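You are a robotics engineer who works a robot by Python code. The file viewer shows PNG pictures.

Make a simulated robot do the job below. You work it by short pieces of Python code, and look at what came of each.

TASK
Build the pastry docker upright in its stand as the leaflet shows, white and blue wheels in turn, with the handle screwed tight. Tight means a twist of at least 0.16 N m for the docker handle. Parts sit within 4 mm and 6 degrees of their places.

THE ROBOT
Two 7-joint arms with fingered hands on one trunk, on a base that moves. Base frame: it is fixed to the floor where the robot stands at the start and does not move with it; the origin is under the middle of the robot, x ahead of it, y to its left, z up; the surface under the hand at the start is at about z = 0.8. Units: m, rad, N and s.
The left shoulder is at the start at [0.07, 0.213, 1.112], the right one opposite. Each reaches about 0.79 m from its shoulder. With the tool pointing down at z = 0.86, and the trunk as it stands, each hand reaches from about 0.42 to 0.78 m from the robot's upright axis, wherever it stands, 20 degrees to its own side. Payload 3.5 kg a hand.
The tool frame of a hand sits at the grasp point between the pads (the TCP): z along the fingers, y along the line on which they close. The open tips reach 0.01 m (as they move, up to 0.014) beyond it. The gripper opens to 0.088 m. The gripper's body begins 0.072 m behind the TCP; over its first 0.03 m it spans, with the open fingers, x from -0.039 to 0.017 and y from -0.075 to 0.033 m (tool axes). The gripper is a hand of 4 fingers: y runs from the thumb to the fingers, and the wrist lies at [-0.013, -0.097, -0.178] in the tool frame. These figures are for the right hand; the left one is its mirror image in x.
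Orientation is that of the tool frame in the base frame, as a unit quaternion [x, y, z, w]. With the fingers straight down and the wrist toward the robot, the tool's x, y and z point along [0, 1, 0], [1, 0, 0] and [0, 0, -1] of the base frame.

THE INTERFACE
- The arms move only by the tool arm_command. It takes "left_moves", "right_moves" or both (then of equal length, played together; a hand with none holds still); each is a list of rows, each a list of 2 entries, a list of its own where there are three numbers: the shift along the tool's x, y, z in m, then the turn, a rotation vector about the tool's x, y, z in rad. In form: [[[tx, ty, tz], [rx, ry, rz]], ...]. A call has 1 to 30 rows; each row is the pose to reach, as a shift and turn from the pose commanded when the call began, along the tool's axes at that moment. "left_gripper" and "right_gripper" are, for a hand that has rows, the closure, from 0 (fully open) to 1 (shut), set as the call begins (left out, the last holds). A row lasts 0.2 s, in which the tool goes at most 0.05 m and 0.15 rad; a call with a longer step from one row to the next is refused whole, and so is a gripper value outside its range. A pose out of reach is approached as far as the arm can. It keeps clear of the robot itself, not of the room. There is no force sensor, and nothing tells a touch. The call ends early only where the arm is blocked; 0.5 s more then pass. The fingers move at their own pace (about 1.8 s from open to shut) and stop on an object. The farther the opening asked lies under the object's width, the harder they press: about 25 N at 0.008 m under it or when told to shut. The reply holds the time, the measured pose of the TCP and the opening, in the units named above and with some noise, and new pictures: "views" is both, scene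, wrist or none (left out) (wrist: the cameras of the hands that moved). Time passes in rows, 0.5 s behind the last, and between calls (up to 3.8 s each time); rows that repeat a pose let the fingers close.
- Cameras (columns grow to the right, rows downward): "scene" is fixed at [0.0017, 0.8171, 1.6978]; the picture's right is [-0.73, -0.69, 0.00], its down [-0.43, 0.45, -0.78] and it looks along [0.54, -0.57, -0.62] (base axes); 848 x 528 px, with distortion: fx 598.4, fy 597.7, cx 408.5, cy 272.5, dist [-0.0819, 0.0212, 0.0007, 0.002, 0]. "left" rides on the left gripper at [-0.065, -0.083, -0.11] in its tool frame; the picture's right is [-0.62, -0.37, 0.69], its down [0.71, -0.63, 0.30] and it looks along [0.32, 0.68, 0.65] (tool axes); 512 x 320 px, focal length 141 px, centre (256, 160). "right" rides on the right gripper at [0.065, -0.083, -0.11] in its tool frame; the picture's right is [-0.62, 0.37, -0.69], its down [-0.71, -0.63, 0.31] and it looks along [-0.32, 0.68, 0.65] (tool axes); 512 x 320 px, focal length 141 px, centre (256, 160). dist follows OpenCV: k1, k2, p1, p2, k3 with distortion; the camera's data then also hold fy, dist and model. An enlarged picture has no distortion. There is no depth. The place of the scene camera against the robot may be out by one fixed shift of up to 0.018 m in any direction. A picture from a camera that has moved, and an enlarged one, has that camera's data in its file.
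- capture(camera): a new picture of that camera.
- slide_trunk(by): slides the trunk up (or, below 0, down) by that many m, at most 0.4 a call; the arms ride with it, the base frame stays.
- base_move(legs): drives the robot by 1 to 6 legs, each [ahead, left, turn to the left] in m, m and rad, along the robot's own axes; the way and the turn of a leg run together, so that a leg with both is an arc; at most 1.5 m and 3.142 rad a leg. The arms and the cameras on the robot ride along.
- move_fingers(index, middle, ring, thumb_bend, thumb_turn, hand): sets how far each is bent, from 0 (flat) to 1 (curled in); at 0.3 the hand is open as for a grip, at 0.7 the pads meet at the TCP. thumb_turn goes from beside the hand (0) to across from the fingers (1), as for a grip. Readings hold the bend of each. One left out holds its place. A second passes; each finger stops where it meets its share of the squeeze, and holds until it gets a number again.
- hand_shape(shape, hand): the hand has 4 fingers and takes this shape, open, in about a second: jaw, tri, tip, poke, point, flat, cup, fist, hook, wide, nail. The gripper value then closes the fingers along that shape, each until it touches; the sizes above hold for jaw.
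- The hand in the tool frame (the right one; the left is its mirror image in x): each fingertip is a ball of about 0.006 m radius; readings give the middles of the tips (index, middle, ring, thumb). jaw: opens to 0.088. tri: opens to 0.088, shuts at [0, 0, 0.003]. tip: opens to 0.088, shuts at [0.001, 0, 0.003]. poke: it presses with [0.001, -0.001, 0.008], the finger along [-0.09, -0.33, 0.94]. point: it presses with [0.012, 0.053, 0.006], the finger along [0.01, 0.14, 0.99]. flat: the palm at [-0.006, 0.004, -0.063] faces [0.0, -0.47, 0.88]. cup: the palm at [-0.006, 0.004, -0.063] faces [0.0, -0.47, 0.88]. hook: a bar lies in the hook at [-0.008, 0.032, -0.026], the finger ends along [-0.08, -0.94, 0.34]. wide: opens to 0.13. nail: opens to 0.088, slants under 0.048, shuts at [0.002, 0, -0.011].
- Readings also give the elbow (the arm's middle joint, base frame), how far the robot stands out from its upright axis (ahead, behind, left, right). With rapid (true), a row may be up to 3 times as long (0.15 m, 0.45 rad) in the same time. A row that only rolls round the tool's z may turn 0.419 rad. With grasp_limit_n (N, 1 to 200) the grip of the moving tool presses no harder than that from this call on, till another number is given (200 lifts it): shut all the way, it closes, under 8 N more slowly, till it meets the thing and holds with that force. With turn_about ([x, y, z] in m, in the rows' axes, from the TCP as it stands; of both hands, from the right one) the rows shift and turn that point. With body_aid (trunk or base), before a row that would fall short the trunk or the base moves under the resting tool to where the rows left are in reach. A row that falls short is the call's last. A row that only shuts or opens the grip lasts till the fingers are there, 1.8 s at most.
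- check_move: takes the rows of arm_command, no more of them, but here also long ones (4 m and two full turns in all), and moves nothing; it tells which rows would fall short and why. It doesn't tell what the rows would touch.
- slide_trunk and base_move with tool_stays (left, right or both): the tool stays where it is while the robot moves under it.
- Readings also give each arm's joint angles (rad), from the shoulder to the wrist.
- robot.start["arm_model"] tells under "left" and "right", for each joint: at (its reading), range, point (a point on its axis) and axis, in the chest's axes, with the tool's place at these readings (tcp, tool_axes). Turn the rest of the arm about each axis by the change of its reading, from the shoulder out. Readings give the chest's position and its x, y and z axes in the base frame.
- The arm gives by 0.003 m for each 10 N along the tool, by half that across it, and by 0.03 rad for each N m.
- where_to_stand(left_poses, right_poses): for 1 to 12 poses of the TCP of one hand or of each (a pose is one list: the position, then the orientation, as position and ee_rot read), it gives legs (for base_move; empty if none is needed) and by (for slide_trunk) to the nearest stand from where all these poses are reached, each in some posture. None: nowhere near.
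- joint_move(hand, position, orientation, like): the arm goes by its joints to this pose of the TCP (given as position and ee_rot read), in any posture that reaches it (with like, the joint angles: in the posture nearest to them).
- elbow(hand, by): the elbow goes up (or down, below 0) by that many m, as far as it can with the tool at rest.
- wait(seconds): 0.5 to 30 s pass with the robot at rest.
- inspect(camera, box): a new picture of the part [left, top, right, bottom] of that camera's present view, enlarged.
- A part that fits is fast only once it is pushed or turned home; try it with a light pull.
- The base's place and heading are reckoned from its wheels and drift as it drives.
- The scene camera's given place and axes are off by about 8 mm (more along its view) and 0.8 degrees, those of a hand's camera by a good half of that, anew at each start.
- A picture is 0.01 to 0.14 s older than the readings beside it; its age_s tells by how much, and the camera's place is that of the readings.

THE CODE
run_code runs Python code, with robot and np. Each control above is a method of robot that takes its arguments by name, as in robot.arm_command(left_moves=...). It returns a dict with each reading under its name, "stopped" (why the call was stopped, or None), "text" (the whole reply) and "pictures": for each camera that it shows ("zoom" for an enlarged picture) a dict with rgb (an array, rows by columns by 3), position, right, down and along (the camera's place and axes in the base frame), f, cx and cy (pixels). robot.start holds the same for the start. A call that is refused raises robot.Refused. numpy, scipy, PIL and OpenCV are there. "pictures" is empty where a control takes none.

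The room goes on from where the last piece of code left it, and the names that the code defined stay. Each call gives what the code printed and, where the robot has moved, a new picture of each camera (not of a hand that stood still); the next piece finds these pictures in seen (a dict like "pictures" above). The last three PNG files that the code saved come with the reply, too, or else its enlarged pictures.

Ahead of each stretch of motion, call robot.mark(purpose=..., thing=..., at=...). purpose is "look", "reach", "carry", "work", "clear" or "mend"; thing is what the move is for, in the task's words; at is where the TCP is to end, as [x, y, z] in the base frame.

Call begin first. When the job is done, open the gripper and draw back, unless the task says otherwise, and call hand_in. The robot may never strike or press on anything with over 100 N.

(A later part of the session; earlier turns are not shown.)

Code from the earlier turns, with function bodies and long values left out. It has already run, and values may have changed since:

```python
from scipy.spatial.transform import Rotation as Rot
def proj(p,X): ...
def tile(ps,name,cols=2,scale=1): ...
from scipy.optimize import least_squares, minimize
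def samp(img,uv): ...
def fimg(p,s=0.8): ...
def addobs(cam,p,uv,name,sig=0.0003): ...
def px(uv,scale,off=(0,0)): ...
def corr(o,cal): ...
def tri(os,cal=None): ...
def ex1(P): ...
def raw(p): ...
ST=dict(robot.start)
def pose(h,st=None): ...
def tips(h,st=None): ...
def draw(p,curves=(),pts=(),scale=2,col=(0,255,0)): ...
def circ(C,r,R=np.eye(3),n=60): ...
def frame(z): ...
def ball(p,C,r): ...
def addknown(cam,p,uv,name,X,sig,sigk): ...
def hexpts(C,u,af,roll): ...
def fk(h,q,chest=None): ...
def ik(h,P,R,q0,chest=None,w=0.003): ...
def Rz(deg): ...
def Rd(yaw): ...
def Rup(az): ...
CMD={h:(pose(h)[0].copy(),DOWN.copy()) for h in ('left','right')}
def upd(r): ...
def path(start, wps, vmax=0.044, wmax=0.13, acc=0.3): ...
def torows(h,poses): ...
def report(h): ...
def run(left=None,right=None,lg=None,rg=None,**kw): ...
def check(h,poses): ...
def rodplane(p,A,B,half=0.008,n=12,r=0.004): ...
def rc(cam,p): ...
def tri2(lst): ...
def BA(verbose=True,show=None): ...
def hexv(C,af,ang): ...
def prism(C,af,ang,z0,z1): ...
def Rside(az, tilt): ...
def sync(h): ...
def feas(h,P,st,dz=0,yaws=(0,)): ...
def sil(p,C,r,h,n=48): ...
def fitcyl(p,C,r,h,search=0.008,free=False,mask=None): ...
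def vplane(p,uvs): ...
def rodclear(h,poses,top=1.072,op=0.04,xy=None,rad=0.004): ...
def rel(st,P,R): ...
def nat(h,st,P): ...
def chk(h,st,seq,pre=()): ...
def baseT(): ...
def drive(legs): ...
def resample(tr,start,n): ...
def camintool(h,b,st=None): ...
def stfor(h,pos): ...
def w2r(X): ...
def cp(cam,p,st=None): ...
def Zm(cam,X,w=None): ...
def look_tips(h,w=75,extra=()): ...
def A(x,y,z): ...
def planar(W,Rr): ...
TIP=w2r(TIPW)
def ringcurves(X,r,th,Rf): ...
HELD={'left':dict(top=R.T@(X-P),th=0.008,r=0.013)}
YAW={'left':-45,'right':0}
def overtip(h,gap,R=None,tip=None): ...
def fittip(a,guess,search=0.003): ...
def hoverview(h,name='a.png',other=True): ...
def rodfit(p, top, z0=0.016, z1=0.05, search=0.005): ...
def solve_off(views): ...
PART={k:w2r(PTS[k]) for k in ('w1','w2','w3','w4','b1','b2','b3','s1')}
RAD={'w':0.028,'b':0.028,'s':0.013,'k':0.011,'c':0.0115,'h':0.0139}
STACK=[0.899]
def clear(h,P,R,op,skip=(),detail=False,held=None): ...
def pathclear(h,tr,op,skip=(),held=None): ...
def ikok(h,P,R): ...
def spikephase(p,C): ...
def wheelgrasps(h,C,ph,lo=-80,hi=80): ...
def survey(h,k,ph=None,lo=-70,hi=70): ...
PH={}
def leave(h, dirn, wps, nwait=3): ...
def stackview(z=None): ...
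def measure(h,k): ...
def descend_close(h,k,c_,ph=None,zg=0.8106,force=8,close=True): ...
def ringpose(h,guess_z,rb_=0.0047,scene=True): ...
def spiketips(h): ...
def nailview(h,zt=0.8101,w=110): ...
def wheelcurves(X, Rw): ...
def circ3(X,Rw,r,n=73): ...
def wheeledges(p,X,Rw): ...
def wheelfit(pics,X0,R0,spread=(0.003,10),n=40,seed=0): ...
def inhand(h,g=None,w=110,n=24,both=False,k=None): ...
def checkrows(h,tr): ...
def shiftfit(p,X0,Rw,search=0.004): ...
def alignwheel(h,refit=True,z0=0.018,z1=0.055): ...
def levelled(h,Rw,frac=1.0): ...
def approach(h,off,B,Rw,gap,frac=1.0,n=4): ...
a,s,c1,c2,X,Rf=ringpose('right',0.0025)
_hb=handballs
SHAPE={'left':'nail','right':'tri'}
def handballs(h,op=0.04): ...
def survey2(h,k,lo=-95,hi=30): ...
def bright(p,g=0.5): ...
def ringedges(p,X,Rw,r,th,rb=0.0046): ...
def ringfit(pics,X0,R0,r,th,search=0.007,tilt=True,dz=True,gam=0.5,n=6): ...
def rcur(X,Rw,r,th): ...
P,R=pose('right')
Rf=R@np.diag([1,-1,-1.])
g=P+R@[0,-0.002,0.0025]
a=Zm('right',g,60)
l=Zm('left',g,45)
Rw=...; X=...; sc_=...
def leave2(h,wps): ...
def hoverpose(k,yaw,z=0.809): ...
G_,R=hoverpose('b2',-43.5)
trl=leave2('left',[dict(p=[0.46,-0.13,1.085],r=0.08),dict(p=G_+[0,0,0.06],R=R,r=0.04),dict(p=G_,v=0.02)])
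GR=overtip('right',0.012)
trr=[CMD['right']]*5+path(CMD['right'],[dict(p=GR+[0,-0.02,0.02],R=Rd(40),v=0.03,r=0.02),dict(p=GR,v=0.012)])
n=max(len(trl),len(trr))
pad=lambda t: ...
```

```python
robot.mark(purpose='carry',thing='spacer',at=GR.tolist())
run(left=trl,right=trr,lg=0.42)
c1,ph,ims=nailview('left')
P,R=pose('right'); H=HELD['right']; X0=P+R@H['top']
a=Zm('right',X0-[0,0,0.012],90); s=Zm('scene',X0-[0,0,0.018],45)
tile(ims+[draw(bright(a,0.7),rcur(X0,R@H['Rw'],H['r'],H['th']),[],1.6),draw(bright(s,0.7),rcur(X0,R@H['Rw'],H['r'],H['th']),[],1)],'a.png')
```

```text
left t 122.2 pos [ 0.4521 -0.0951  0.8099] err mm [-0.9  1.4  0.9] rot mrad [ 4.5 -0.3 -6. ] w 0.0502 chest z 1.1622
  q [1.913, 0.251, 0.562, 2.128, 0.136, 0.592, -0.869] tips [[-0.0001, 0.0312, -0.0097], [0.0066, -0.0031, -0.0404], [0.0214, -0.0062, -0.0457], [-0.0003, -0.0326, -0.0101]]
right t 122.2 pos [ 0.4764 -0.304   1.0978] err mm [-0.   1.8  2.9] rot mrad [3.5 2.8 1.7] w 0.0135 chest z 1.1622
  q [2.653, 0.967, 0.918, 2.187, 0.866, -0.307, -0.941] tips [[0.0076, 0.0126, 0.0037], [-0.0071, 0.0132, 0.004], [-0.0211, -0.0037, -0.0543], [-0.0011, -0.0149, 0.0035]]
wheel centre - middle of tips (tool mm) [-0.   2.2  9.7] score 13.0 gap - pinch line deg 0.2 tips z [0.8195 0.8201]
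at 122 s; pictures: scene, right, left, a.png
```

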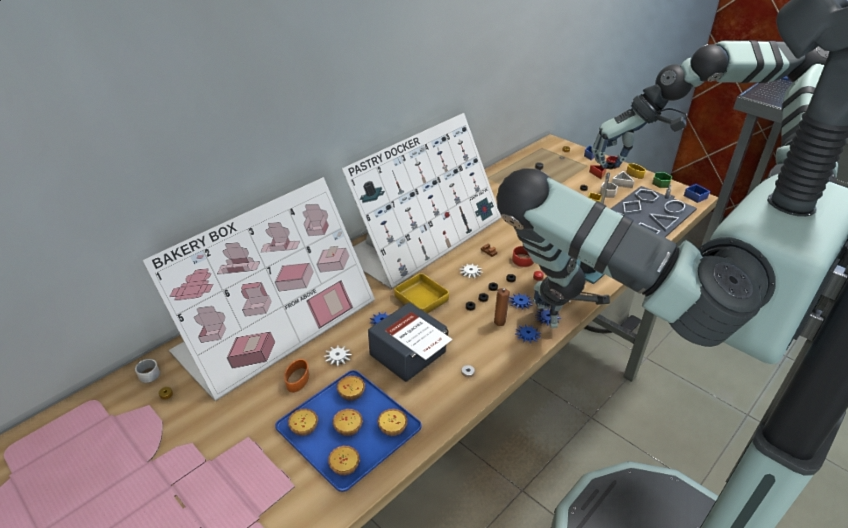

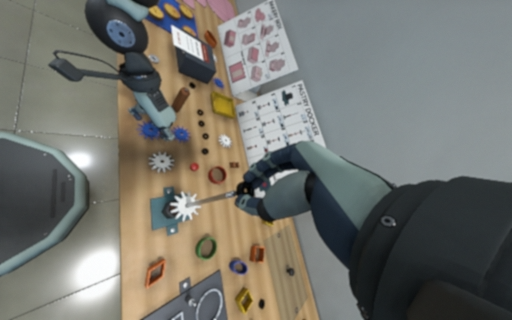

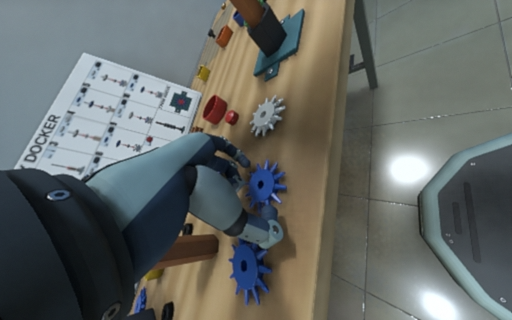

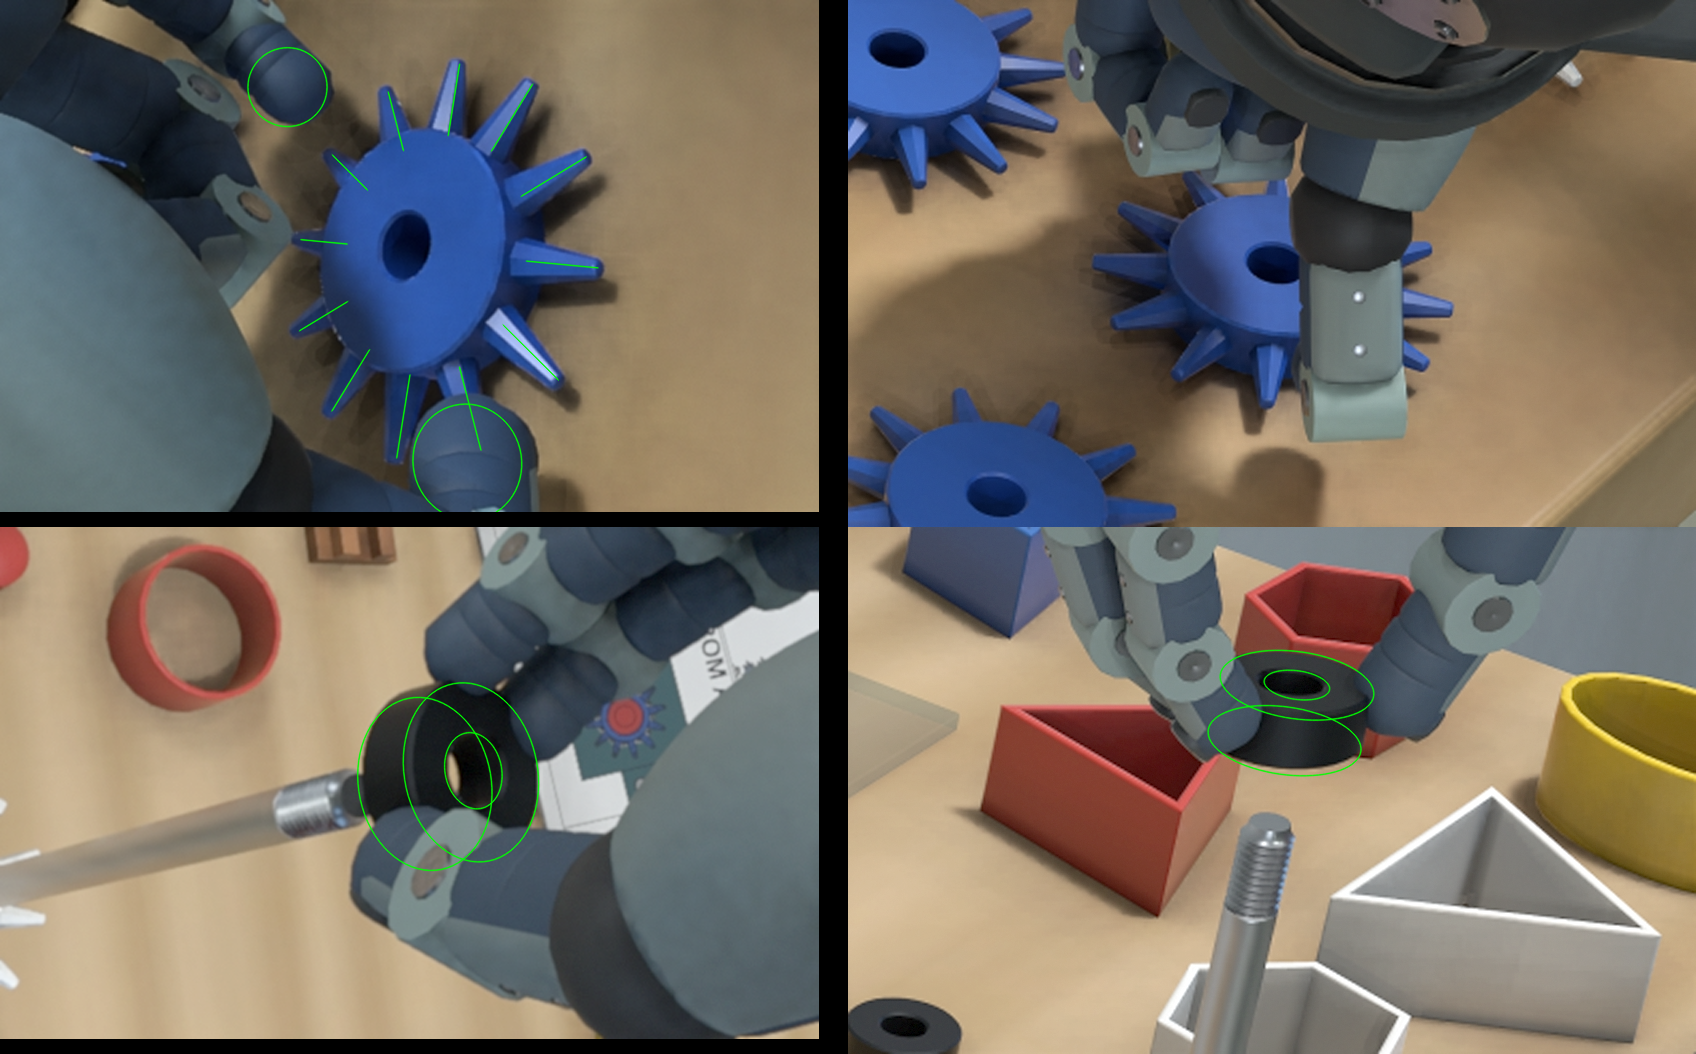

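```python
def ringfit2(a,s,X0,R0,r,th,gam=0.6,n=5,sr=2.5):
    pics=[a,s]; im1=[fimg(bright(p,gam),1.0) for p in pics]; im2=[fimg(bright(p,gam),2.2) for p in pics]
    v_=X0-s['position']; e1=np.cross(v_,[0,0,1]); e1/=np.linalg.norm(e1)
    def mk(v):
        X=X0+v[:3]*1e-3; return X,X+e1*v[5]*1e-3,Rot.from_rotvec(np.radians([v[3]*3,v[4]*3,0])).as_matrix()@R0
    def sc(v,imgs,k):
        X,Xs,Rw=mk(v); t=0
        for p,img,x in zip(pics,imgs,(X,Xs)):
            I,O=ringedges(p,x,Rw,r,th); m=(I+O)/2; I=m+(I-m)*k; O=m+(O-m)*k
            t+=np.sqrt(np.linalg.norm(samp(img,proj(p,I))-samp(img,proj(p,O)),axis=-1)).mean()
        return -t/2+0.004*v[5]**2
    rng=np.random.default_rng(0); st=[np.zeros(6)]+[rng.normal(0,1,6)*[sr/2,sr/2,sr/2,1,1,0.7] for _ in range(500)]
    st=sorted(st,key=lambda v:sc(v,im2,2))[:n]; out=[]
    for v in st:
        for im,k,st_ in ((im2,1.8,0.8),(im1,1.0,0.4)):
            q=minimize(sc,v,args=(im,k),method='Nelder-Mead',options=dict(initial_simplex=np.vstack([v,v+st_*np.eye(6)]),xatol=0.01,fatol=1e-4,maxfev=600)); v=q.x
        out.append((q.fun,v))
    out.sort(key=lambda x:x[0]); return (*mk(out[0][1]),[round(float(-o[0]),2) for o in out[:3]])
def alignring(h,z0=0.018,z1=0.055,sr=2.5):
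    P,R=pose(h); H=HELD[h]; X0=P+R@H['top']; r,th=H['r'],H['th']
    a=Zm(h,TIP-[0,0,0.005],100); s=Zm('scene',TIP+[0,0,0.0],55)
    X,Xs,Rw,sc_=ringfit2(a,s,X0,R@H['Rw'],r,th,sr=sr); H['top']=R.T@(X-P); H['Rw']=R.T@Rw
    print('top in tool',np.round(H['top']*1e3,1),'scene shift',np.round((Xs-X)*1e3,1),sc_)
    ra=rodfit(a,TIP,z0,z1); rs=rodfit(s,TIP,0.016,0.04); print('rod hand',np.round(ra[2]*1e3,2),ra[3:],'scene',np.round(rs[2]*1e3,2),rs[3:])
    d=th*Rw[:,2]; off=solve_off([(a,X-d,ra[0]),(s,Xs-d,rs[0])])
    print('bore bottom - shaft mm',np.round(off*1e3,2),'gap',round((X-d-TIP)[2]*1e3,1),'axis',np.round(Rw[:,2],3))
    ln=lambda r:[[r[0]+sg*0.004*r[1],r[0]+sg*0.004*r[1]-[0,0,0.06]] for sg in (1,-1)]
    ims=[draw(bright(a,0.7),rcur(X,Rw,r,th)+ln(ra),[],1.6),draw(bright(s,0.7),rcur(Xs,Rw,r,th)+ln(rs),[],1)]; tile(ims,'a.png')
    return off,X-d,Rw
P,R=pose('right'); H=HELD['right']; X0=P+R@H['top']
for r_,th_ in ((0.0108,0.008),(0.011,0.008),(0.011,0.009),(0.011,0.0085)):
    X,Xs,Rw,sc_=ringfit2(a,s,X0,R@H['Rw'],r_,th_,n=3); print(r_,th_,np.round(R.T@(X-P)*1e3,1),np.round(Rw[:,2],3),np.round((Xs-X)*1e3,1),sc_)
H['r']=0.011; H['th']=0.008
off,B,Rw=alignring('right')
```

```text
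0.0108 0.008 [-1.4  0.1  2.8] [ 0.033 -0.013  0.999] [0.4 0.2 0. ] [5.54, 5.54, 5.51]
0.011 0.008 [-1.7 -0.   3. ] [ 0.042 -0.023  0.999] [0.5 0.2 0. ] [5.69, 5.69, 5.69]
0.011 0.009 [-1.9 -0.4  2.7] [ 0.048 -0.055  0.997] [1.  0.4 0. ] [5.69, 5.69, 5.58]
0.011 0.0085 [-1.7 -0.2  2.7] [ 0.043 -0.035  0.998] [0.7 0.3 0. ] [5.9, 5.9, 5.89]
top in tool [-1.6 -0.   2.9] scene shift [0.5 0.2 0. ] [5.61, 5.61, 5.61]
rod hand 2.5 (0.0079, 40) scene 0.05 (0.0079, 40)
sideways mm [-0.23  1.08] dirs [[-0.01, 1.0], [0.92, 0.39]]
bore bottom - shaft mm [ 1.26 -0.22] gap 16.0 axis [ 0.041 -0.024  0.999]
at 122 s; pictures: a.png
```

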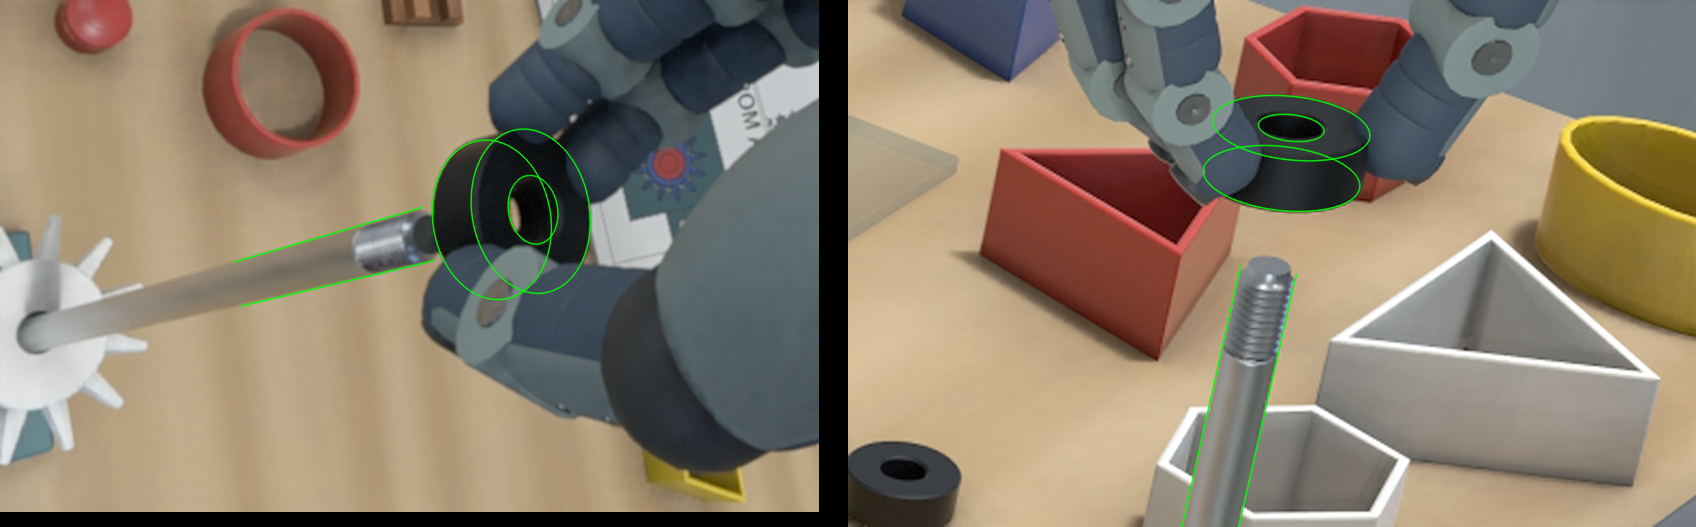

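```python
HELD['right']['th']=0.0085
def naildown(h,c1,dyaw=0,z=0.795):
    c=CMD[h]; T=tips(h); M=(T[0]+T[3])/2; G_=c[0]+(c1-M); R=Rz(dyaw)@c[1]; z0=c[0][2]
    return [(np.array([G_[0],G_[1],zz]),R) for zz in (z0-0.15*(z0-z),z0-0.5*(z0-z),z0-0.82*(z0-z),z)]
trr=approach('right',off,B,Rw,0.003); trl=naildown('left',c1)
robot.mark(purpose='reach',thing='blue wheel',at=trl[-1][0].tolist())
run(left=trl,right=trr)
c1,ph,ims=nailview('left'); tile(ims,'b.png')
off,B,Rw=alignring('right')
```

```text
left t 123.6 pos [ 0.4536 -0.0971  0.7984] err mm [-0.9  1.   3.4] rot mrad [ 0.8 -1.8 -7.8] w 0.0501 chest z 1.1616
  q [1.862, 0.253, 0.567, 2.091, 0.122, 0.599, -0.904] tips [[-0.0001, 0.0312, -0.0097], [0.0066, -0.0031, -0.0404], [0.0214, -0.0062, -0.0457], [-0.0003, -0.0326, -0.0101]]
right t 123.6 pos [ 0.4743 -0.3038  1.0813] err mm [-0.4  1.5 -0.5] rot mrad [ 0.6 -0.6  0.9] w 0.0155 chest z 1.1616
  q [2.644, 0.974, 0.904, 2.253, 0.855, -0.209, -0.935] tips [[0.0076, 0.0126, 0.0037], [-0.0071, 0.0132, 0.004], [-0.0211, -0.0037, -0.0543], [0.0006, -0.0146, 0.0023]]
wheel centre - middle of tips (tool mm) [ 0.3 -1.5 -1.8] score 12.0 gap - pinch line deg 0.2 tips z [0.8081 0.8085]
top in tool [-2.6  0.6  4.1] scene shift [-1.4 -0.6  0. ] [4.76, 4.76, 4.76]
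rod hand 1.55 (0.0078000000000000005, 40) scene 0.05 (0.0079, 40)
sideways mm [ 0.82 -1.12] dirs [[0.03, 1.0], [0.92, 0.39]]
bore bottom - shaft mm [-1.59  0.87] gap -2.0 axis [-0.025 -0.059  0.998]
at 124 s; pictures: scene, right, left, b.png, a.png
```

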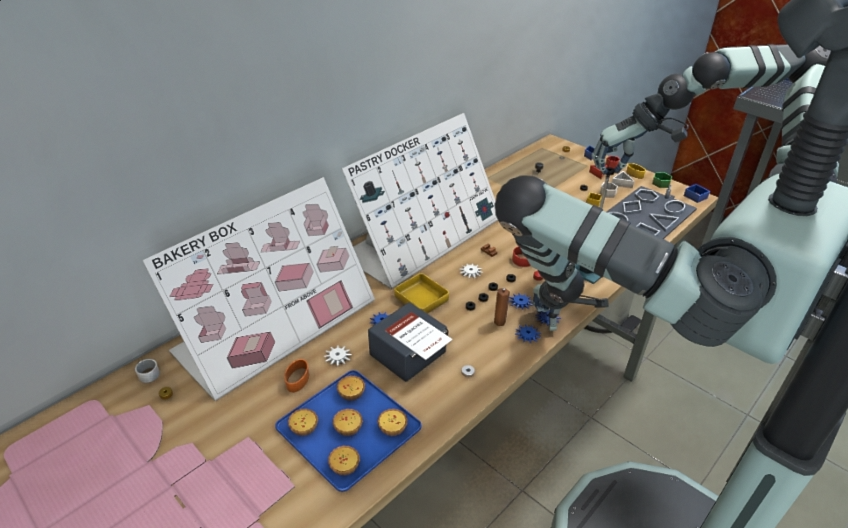

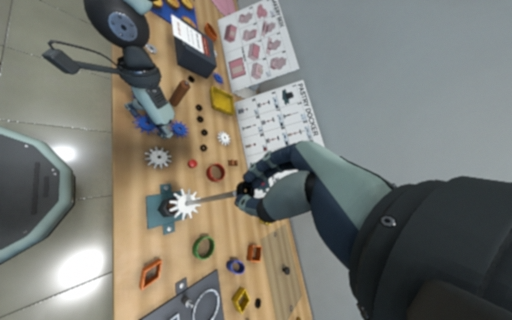

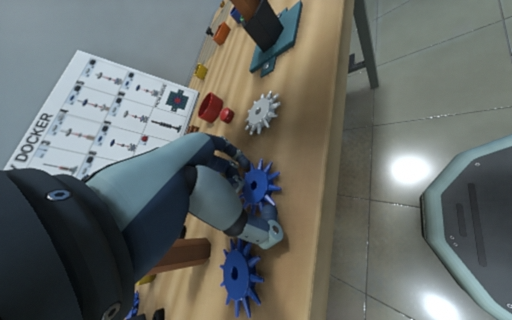

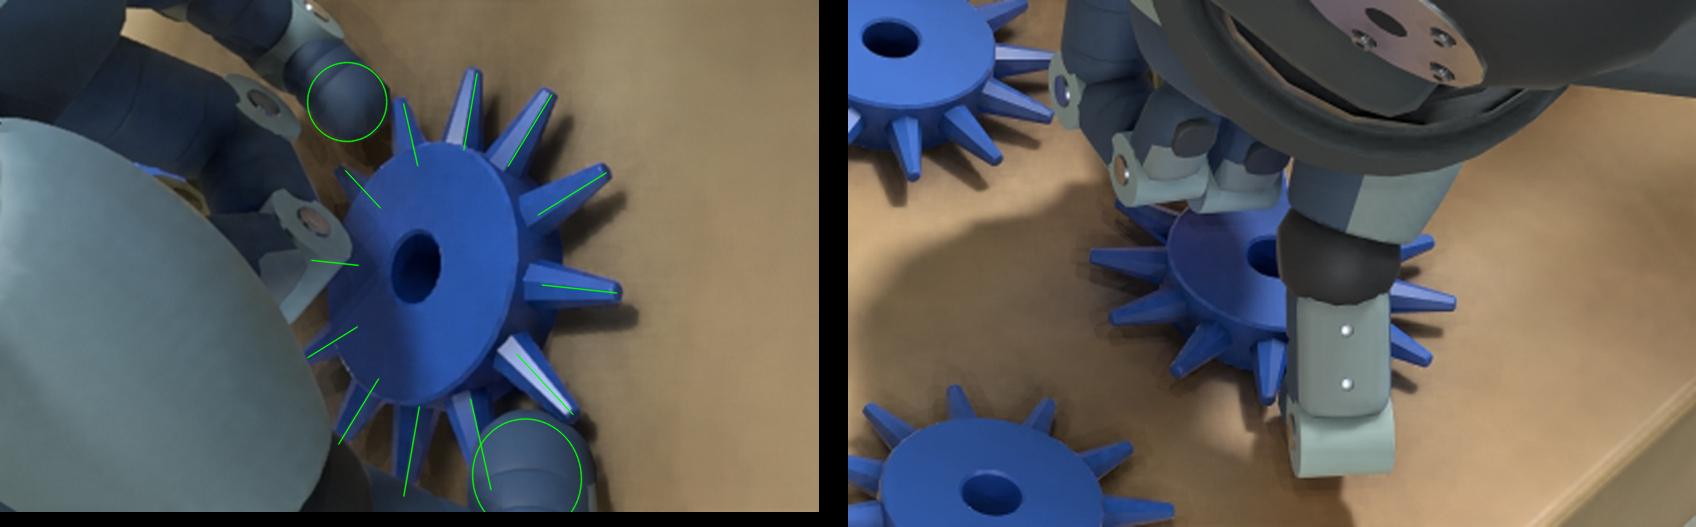

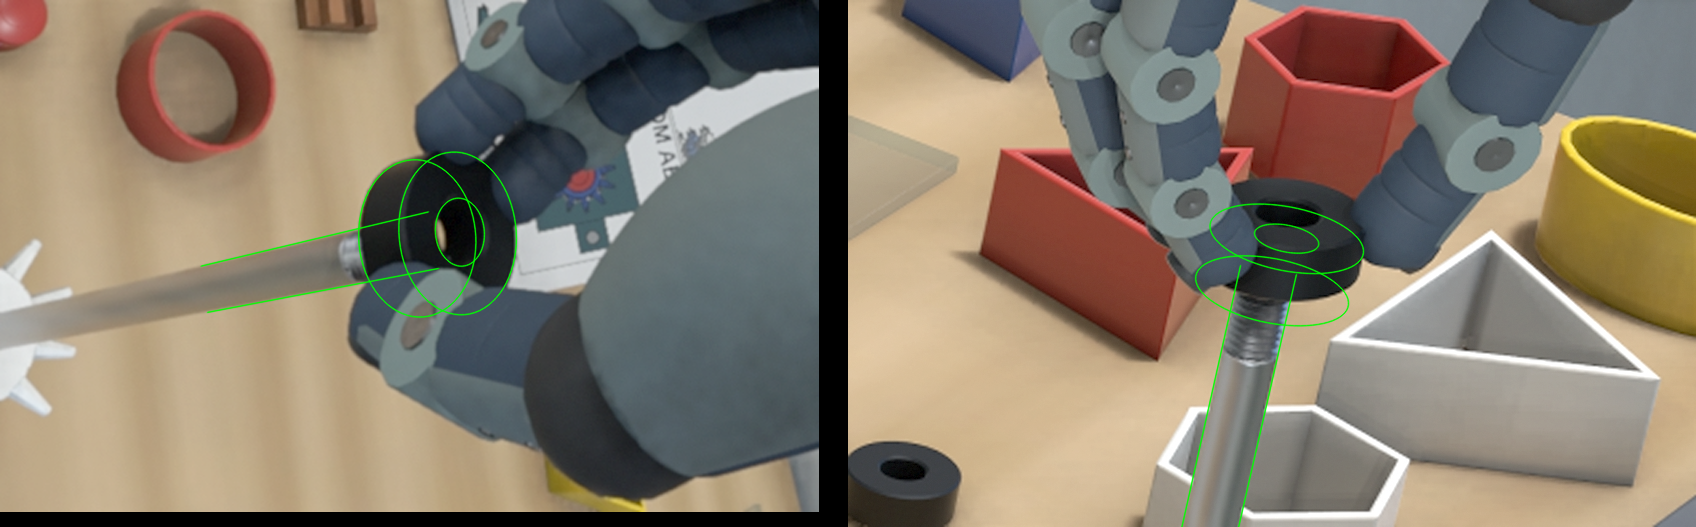

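```python
def shiftfit_ring(p,X0,Rw,r,th,search=0.005,gam=0.6):
    v=X0-p['position']; v/=np.linalg.norm(v); e1=np.cross(v,[0,0,1]); e1/=np.linalg.norm(e1); e2=np.cross(e1,v); img=fimg(bright(p,gam),1.0)
    def sc(u):
        I,O=ringedges(p,X0+1e-3*(u[0]*e1+u[1]*e2),Rw,r,th)
        return -np.sqrt(np.linalg.norm(samp(img,proj(p,I))-samp(img,proj(p,O)),axis=-1)).mean()
    g=np.arange(-search*1e3,search*1e3+.01,0.4); u=np.array(min((sc((x,y)),x,y) for x in g for y in g)[1:])
    s=minimize(sc,u,method='Nelder-Mead',options=dict(initial_simplex=np.vstack([u,u+0.3*np.eye(2)]),xatol=0.01,fatol=1e-4))
    return X0+1e-3*(s.x[0]*e1+s.x[1]*e2),np.round(s.x,1),round(-s.fun,2)
def alignring2(h,z0=0.022,z1=0.055):
    P,R=pose(h); H=HELD[h]; X0=P+R@H['top']; r,th=H['r'],H['th']; Rw=R@H['Rw']
    a=Zm(h,TIP-[0,0,0.005],100); s=Zm('scene',TIP+[0,0,0.0],55)
    X,u1,s1=shiftfit_ring(a,X0,Rw,r,th,0.002); Xs,u2,s2=shiftfit_ring(s,X0,Rw,r,th); print('hand shift',u1,s1,'scene shift',u2,s2)
    ra=rodfit(a,TIP,z0,z1); rs=rodfit(s,TIP,0.018,0.04); print('rod hand',np.round(ra[2]*1e3,2),ra[3:],'scene',np.round(rs[2]*1e3,2),rs[3:])
    d=th*Rw[:,2]; off=solve_off([(a,X-d,ra[0]),(s,Xs-d,rs[0])])
    print('bore bottom - shaft mm',np.round(off*1e3,2),'gap by readings',round((X-d-TIP)[2]*1e3,1),'by scene',round((X0-d-TIP)[2]*1e3+u2[1]/0.89,1),'axis',np.round(Rw[:,2],3))
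    ln=lambda r:[[r[0]+sg*0.004*r[1],r[0]+sg*0.004*r[1]-[0,0,0.06]] for sg in (1,-1)]
    tile([draw(bright(a,0.7),rcur(X,Rw,r,th)+ln(ra),[],1.6),draw(bright(s,0.7),rcur(Xs,Rw,r,th)+ln(rs),[],1)],'a.png')
    return off,X-d,Rw
H=HELD['right']; P,R=pose('right'); H['top']=np.array([-0.0017,-0.0002,0.0027]); H['Rw']=R.T
off,B,Rw=alignring2('right')
```

```text
hand shift [-0.1  0. ] 5.84 scene shift [-0.2  2.7] 6.02
rod hand 1.55 (0.0078000000000000005, 40) scene 0.05 (0.0079, 40)
sideways mm [ 0.49 -0.94] dirs [[0.03, 1.0], [0.92, 0.39]]
bore bottom - shaft mm [-1.25  0.53] gap by readings -0.7 by scene 2.3 axis [0. 0. 1.]
at 124 s; pictures: a.png
```

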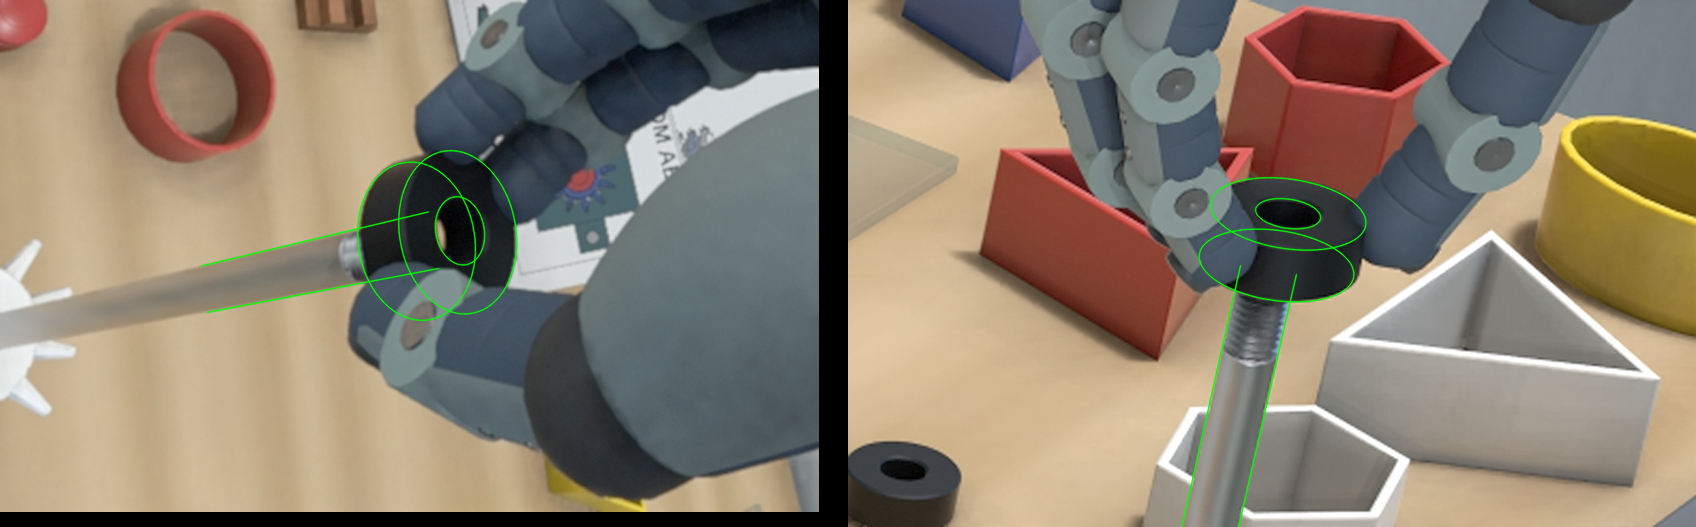

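```python
run(left=[CMD['left']]*5,lg=1.0,grasp_limit_n=5)
T=tips('left'); print('tips z',T[[0,3],2])
def thread(h,off,depth):
    c=CMD[h]; d=np.array([-off[0],-off[1],0]); zs=[0.0008,0.003]
    while zs[-1]<depth-1e-6: zs.append(min(depth,zs[-1]+0.003))
    return [(c[0]+d*min(1,(i+1)/1.2)-[0,0,z],c[1]) for i,z in enumerate(zs)]
def naillift(h): 
    c=CMD[h]; return [(c[0]+[0,0,z],c[1]) for z in (0.003,0.009,0.017,0.025,0.033,0.040)]
robot.mark(purpose='carry',thing='spacer',at=(CMD['right'][0]-[0,0,0.014]).tolist())
run(left=naillift('left'),right=thread('right',off,0.014))
def firstfit(h,ph):
    P,R=pose(h); T=tips(h); M=(T[0]+T[3])/2
    return inhand(h,dict(top=R.T@(M-P)+[0,0.0005,-0.001],Rw=R.T@Rz(ph)),n=40)
a,X,Rw=firstfit('left',ph)
tile([draw(a,wheelcurves(X,Rw),[],1.6),bright(Zm('scene',TIP,55),0.7)],'a.png')
```

```text
left t 125.1 pos [ 0.4558 -0.0971  0.7964] err mm [1.3 1.  1.4] rot mrad [ 0.8 -1.8 -7.8] w 0.0353 chest z 1.1616
  q [1.859, 0.253, 0.565, 2.087, 0.12, 0.6, -0.906] tips [[-0.0016, 0.0217, -0.0098], [0.0066, -0.0031, -0.0404], [0.0214, -0.0062, -0.0457], [-0.0012, -0.0268, -0.0116]]
tips z [0.8062 0.808 ]
left t 126.8 pos [ 0.4542 -0.0983  0.8337] err mm [-0.3 -0.2 -1.3] rot mrad [ 4.7  4.2 -7.8] w 0.0269 chest z 1.1616
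  q [1.984, 0.26, 0.6, 2.164, 0.199, 0.555, -0.808] tips [[-0.0026, 0.0172, -0.0075], [0.0066, -0.0031, -0.0404], [0.0214, -0.0062, -0.0457], [-0.0011, -0.0292, -0.0097]]
right t 126.8 pos [ 0.4746 -0.3039  1.0695] err mm [-1.4  1.9  1.7] rot mrad [ 0.6 -0.6  0.9] w 0.0125 chest z 1.1616
  q [2.616, 0.979, 0.887, 2.269, 0.838, -0.168, -0.946] tips [[0.0076, 0.0126, 0.0037], [-0.0061, 0.0128, 0.0039], [-0.0204, -0.003, -0.0546], [0.001, -0.0161, 0.0038]]
left top in tool mm [-1.5 -5.5 -9.7] axis [ 0.069 -0.067 -0.995] score [np.float64(7.14), np.float64(7.14), np.float64(7.14)]
at 127 s; pictures: scene, right, left, a.png
```

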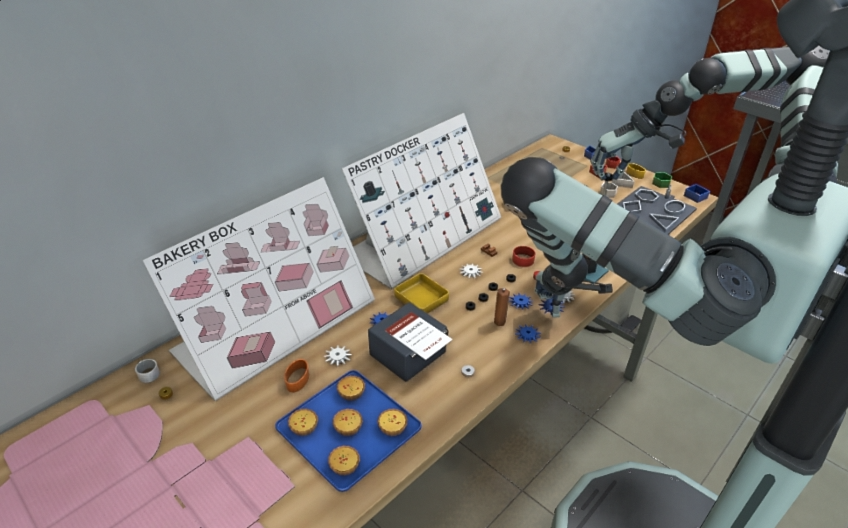

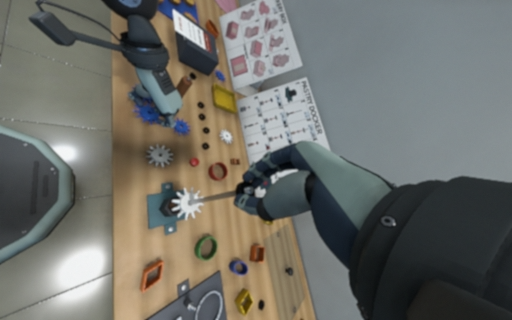

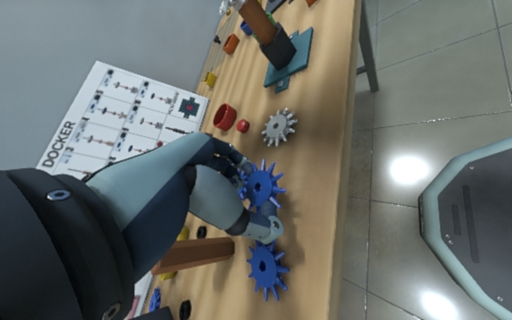

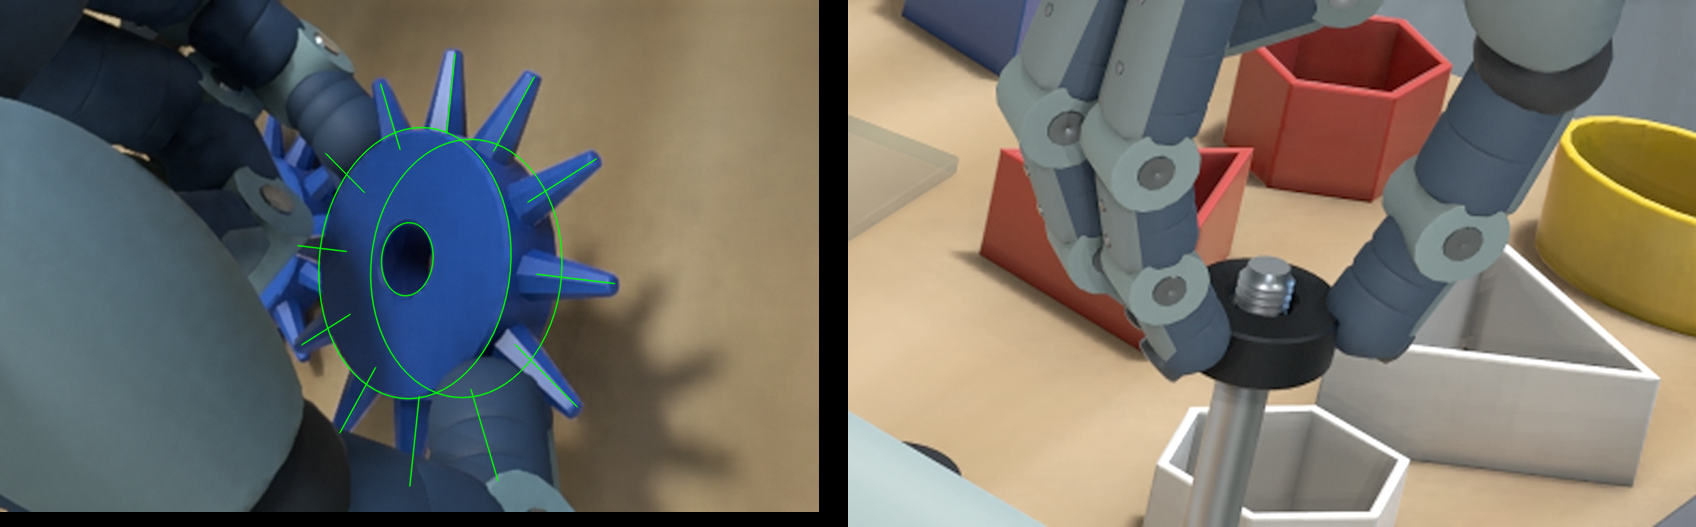

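```python
del PART['b2']
survey('right','k7',lo=-60,hi=40)
```

```text
yaw -60 (np.float64(20.0), 'ysq') ik 0.7
  yaw -50 (np.float64(17.3), 'ysq') ik 0.5
  yaw -40 (np.float64(15.7), 'ysq') ik 0.5
  yaw -30 (np.float64(15.5), 'ysq') ik 0.5
  yaw -20 (np.float64(16.6), 'ysq') ik 0.6
  yaw -10 (np.float64(19.0), 'ysq') ik 0.9
  yaw 0 (np.float64(22.5), 'ysq') ik 2.2
  yaw 10 (np.float64(24.5), 'whex') ik 11.7
  yaw 20 (np.float64(21.5), 'whex') ik 26.1
  yaw 30 (np.float64(19.5), 'whex') ik 41.6
  yaw 40 (np.float64(18.8), 'whex') ik 57.6
at 127 s; pictures: none, as the robot has not moved
```

```python
sync('right'); sync('left')
K=PART['k7']; GR=np.array([K[0],K[1],0.835])
trr=[CMD['right']]*2+path(CMD['right'],[dict(p=CMD['right'][0]+[0,0,0.035],v=0.02,r=0.012),dict(p=[0.58,-0.50,1.09],R=Rd(10),r=0.08),dict(p=GR+[0,0,0.06],R=Rd(-20),r=0.04),dict(p=GR,v=0.025)])
def carrypath(h,gap=0.014,via=None,v0=0.026):
    c=CMD[h]; R=Rd(YAW[h]); G_=overtip(h,gap,R); p=c[0]; d=(G_-p)*[1,1,0]; L=np.linalg.norm(d); u=d/L
    wps=[dict(p=[p[0],p[1],0.96] if via is None else via,v=v0,r=0.06),dict(p=G_-u*min(0.10,0.7*L)+[0,0,0.018],R=R,v=0.036,r=0.06),dict(p=G_+[0,0,0.012],v=0.03,r=0.015),dict(p=G_,v=0.010)]
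    return path(c,wps,acc=0.2)
HELD['left']['top']=np.array([-0.001,-0.0075,-0.0085])
trl=[CMD['left']]*3+carrypath('left')
print(len(trl),len(trr),pathclear('left',trl,0.03,held=0.03),pathclear('right',trr[5:],0.035,('k7',)))
def check2(trl,trr):
    n=max(len(trl),len(trr)); pad=lambda t:list(t)+[t[-1]]*(n-len(t)); idx=np.unique(np.linspace(0,n-1,min(n,30)).astype(int))
    return robot.check_move(left_moves=torows('left',[pad(trl)[i] for i in idx]),right_moves=torows('right',[pad(trr)[i] for i in idx]))['text']
print(check2(trl,trr))
n=max(len(trl),len(trr)); pad=lambda t:list(t)+[t[-1]]*(n-len(t)); print([round(float(np.linalg.norm(a[0]-b[0])),2) for a,b in zip(pad(trl),pad(trr))])
```

```text
20 19 ((np.float64(9.8), 'rod'), 19) ((np.float64(24.3), 'ysq'), 13)
every row is in reach
left fingertips at the last pose, as now bent (base frame): [[0.494, -0.324, 1.095], [0.486, -0.304, 1.127], [0.494, -0.292, 1.133], [0.462, -0.291, 1.097]]
right fingertips at the last pose, as now bent (base frame): [[0.702, -0.647, 0.83], [0.699, -0.659, 0.829], [0.679, -0.668, 0.888], [0.674, -0.643, 0.83]]
[0.31, 0.31, 0.32, 0.33, 0.34, 0.35, 0.37, 0.39, 0.41, 0.42, 0.43, 0.43, 0.45, 0.47, 0.48, 0.49, 0.48, 0.48, 0.47, 0.47]
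at 127 s; pictures: scene
```

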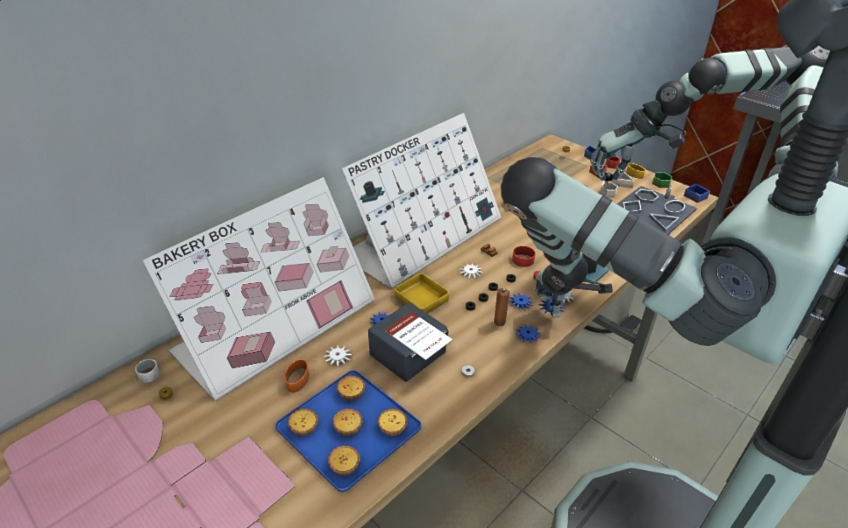

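```python
robot.mark(purpose='carry',thing='blue wheel',at=trl[-1][0].tolist())
run(left=trl,right=trr,rg=0.6)
del HELD['right']; STACK[0]=0.925
off,B,Rw=alignwheel('left')
c_,_,im=measure('right','k7'); s2,_=stackview()
tile([im,s2],'b.png')
```

```text
left t 133.1 pos [ 0.4825 -0.3102  1.0873] err mm [-0.9  1.7  0.9] rot mrad [ 2.6 -1.1 -5.8] w 0.0295 chest z 1.1612
  q [2.531, -0.204, 1.044, 1.592, 0.49, -0.298, -0.26] tips [[-0.0019, 0.013, -0.0084], [0.0072, -0.001, -0.0472], [0.0202, -0.005, -0.0537], [-0.0002, -0.0311, -0.0081]]
right t 133.1 pos [ 0.6883 -0.6494  0.8353] err mm [ 0.  -0.8  0.3] rot mrad [0.5 2.8 5.3] w 0.0354 chest z 1.1612
  q [1.581, 0.702, 0.705, 0.625, 0.386, -0.286, -0.824] tips [[0.0074, 0.0239, 0.0038], [-0.0068, 0.0242, 0.0033], [-0.0209, -0.0067, -0.0462], [-0.0001, -0.0256, 0.003]]
left top in tool mm [-1.2 -8.  -8.2] axis [ 0.043 -0.043 -0.998] score [np.float64(7.73), np.float64(7.73), np.float64(7.73)]
scene shift [-0.5  0.7] 6.15
rod hand 1.7 (0.0079, 40) scene 0.1 (0.0079, 40)
sideways mm [-0.43 -0.24] dirs [[0.07, 1.0], [0.92, 0.39]]
bore bottom - shaft mm [-0.08 -0.43] gap 14.7 axis [-0.001  0.058  0.998]
k7 seen - expected mm [-2.4 -0.5  0. ] r 11.33 score 11.0
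at 133 s; pictures: scene, right, left, a.png, b.png
```

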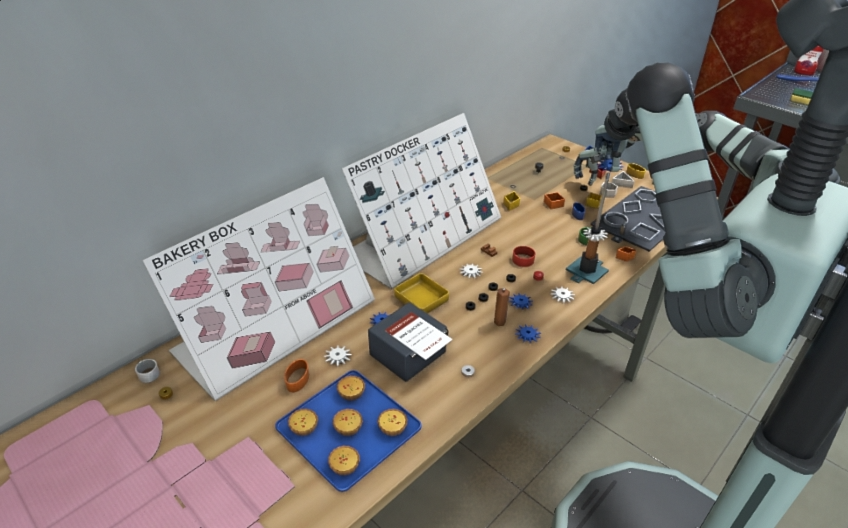

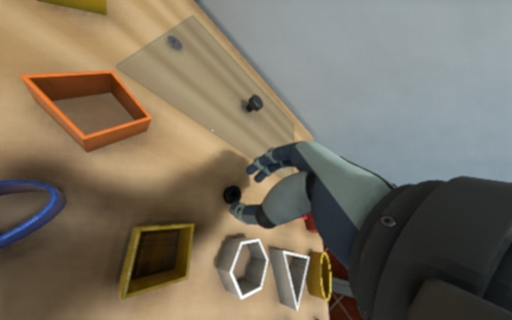

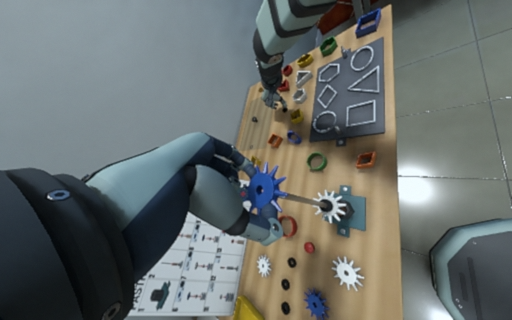

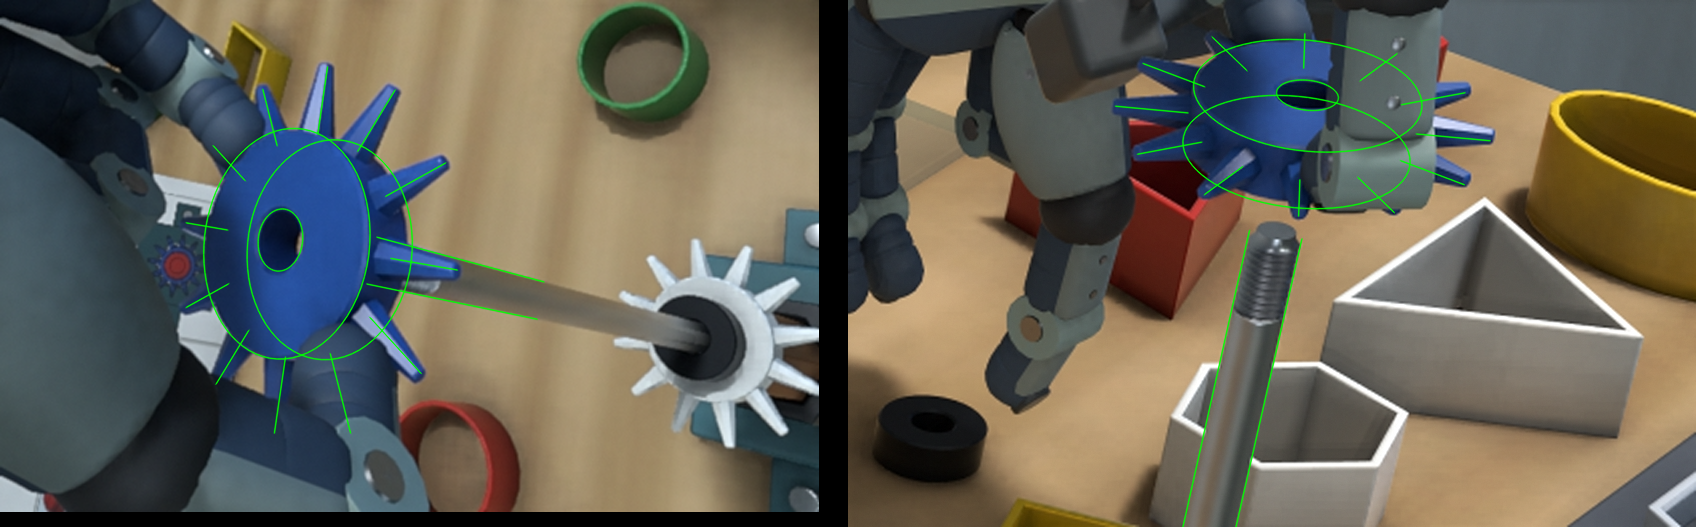

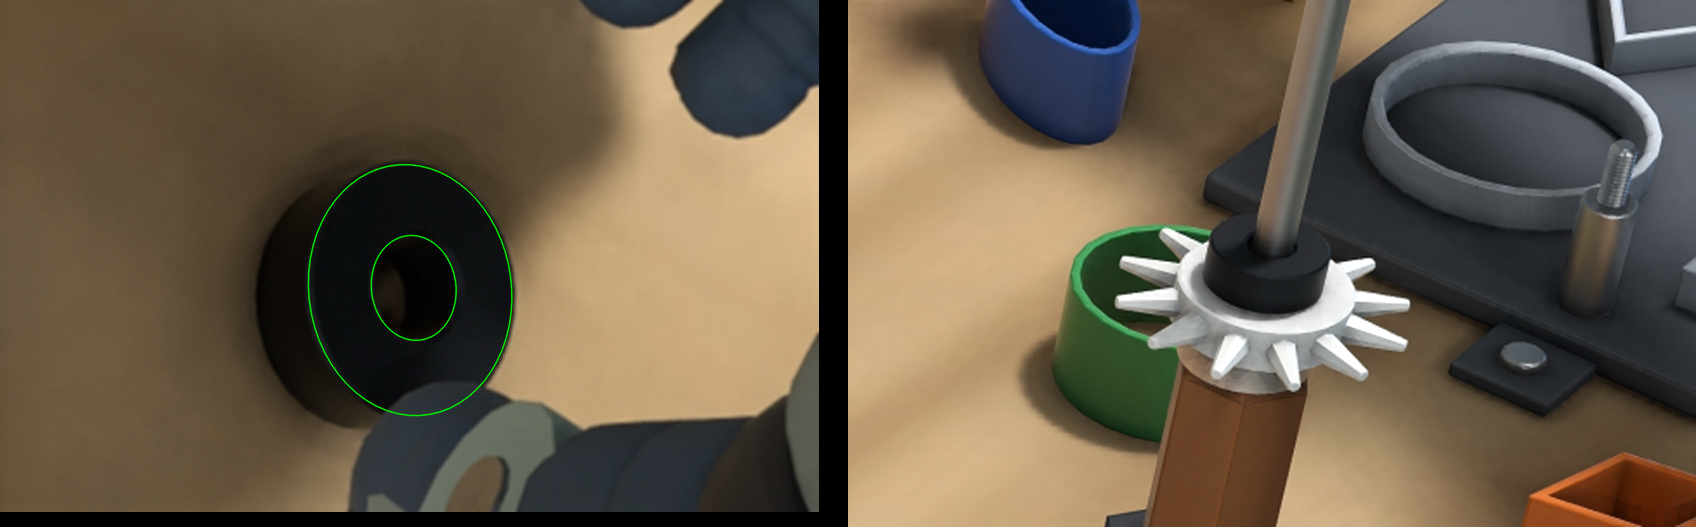

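```python
PART['k7']=c_
def tridown(h,c_,z=0.8100):
    c=CMD[h]; P,R=pose(h); G_=np.array([c_[0],c_[1],z]); G_[:2]+=(c[0]-P)[:2]
    return path(c,[dict(p=G_+[0,0,0.014],v=0.012,r=0.004),dict(p=G_,v=0.007)])
trr=tridown('right',c_); trl=approach('left',off+[0,0.0006],B,Rw,0.003)
robot.mark(purpose='reach',thing='spacer',at=trr[-1][0].tolist())
run(left=trl,right=trr)
off,B,Rw=alignwheel('left')
c_,_,im=measure('right','k7'); P,R=pose('right'); print('spacer in tool',np.round(R.T@(c_-P)*1e3,1)); tile([im],'b.png')
```

```text
left t 134.3 pos [ 0.483  -0.31    1.0752] err mm [-0.5  2.2  0.7] rot mrad [-1.9 -1.  -5.1] w 0.0295 chest z 1.1613
  q [2.527, -0.253, 1.026, 1.559, 0.508, -0.33, -0.271] tips [[-0.0019, 0.013, -0.0084], [0.0072, -0.001, -0.0472], [0.0202, -0.005, -0.0537], [-0.0002, -0.0311, -0.0081]]
right t 134.3 pos [ 0.6874 -0.6503  0.8097] err mm [ 1.6 -1.9 -0.3] rot mrad [-0.5 -2.8  5.3] w 0.0353 chest z 1.1613
  q [1.487, 0.67, 0.714, 0.539, 0.328, -0.302, -0.798] tips [[0.0088, 0.0237, 0.0028], [-0.0072, 0.0231, 0.0031], [-0.0209, -0.0067, -0.0462], [-0.0001, -0.0256, 0.003]]
left top in tool mm [-1.1 -7.9 -8.1] axis [ 0.041 -0.042 -0.998] score [np.float64(7.47), np.float64(7.47), np.float64(7.47)]
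scene shift [-0.6  0.8] 5.81
rod hand 1.15 (0.0078000000000000005, 40) scene 0.1 (0.0079, 40)
sideways mm [0.56 0.49] dirs [[0.02, 1.0], [0.92, 0.39]]
bore bottom - shaft mm [0.3  0.55] gap 2.7 axis [-0.001  0.003  1.   ]
k7 seen - expected mm [ 0.1 -0.2  0. ] r 11.15 score 10.5
spacer in tool [ 0.5 -1.7  0.3]
at 134 s; pictures: scene, right, left, a.png, b.png
```

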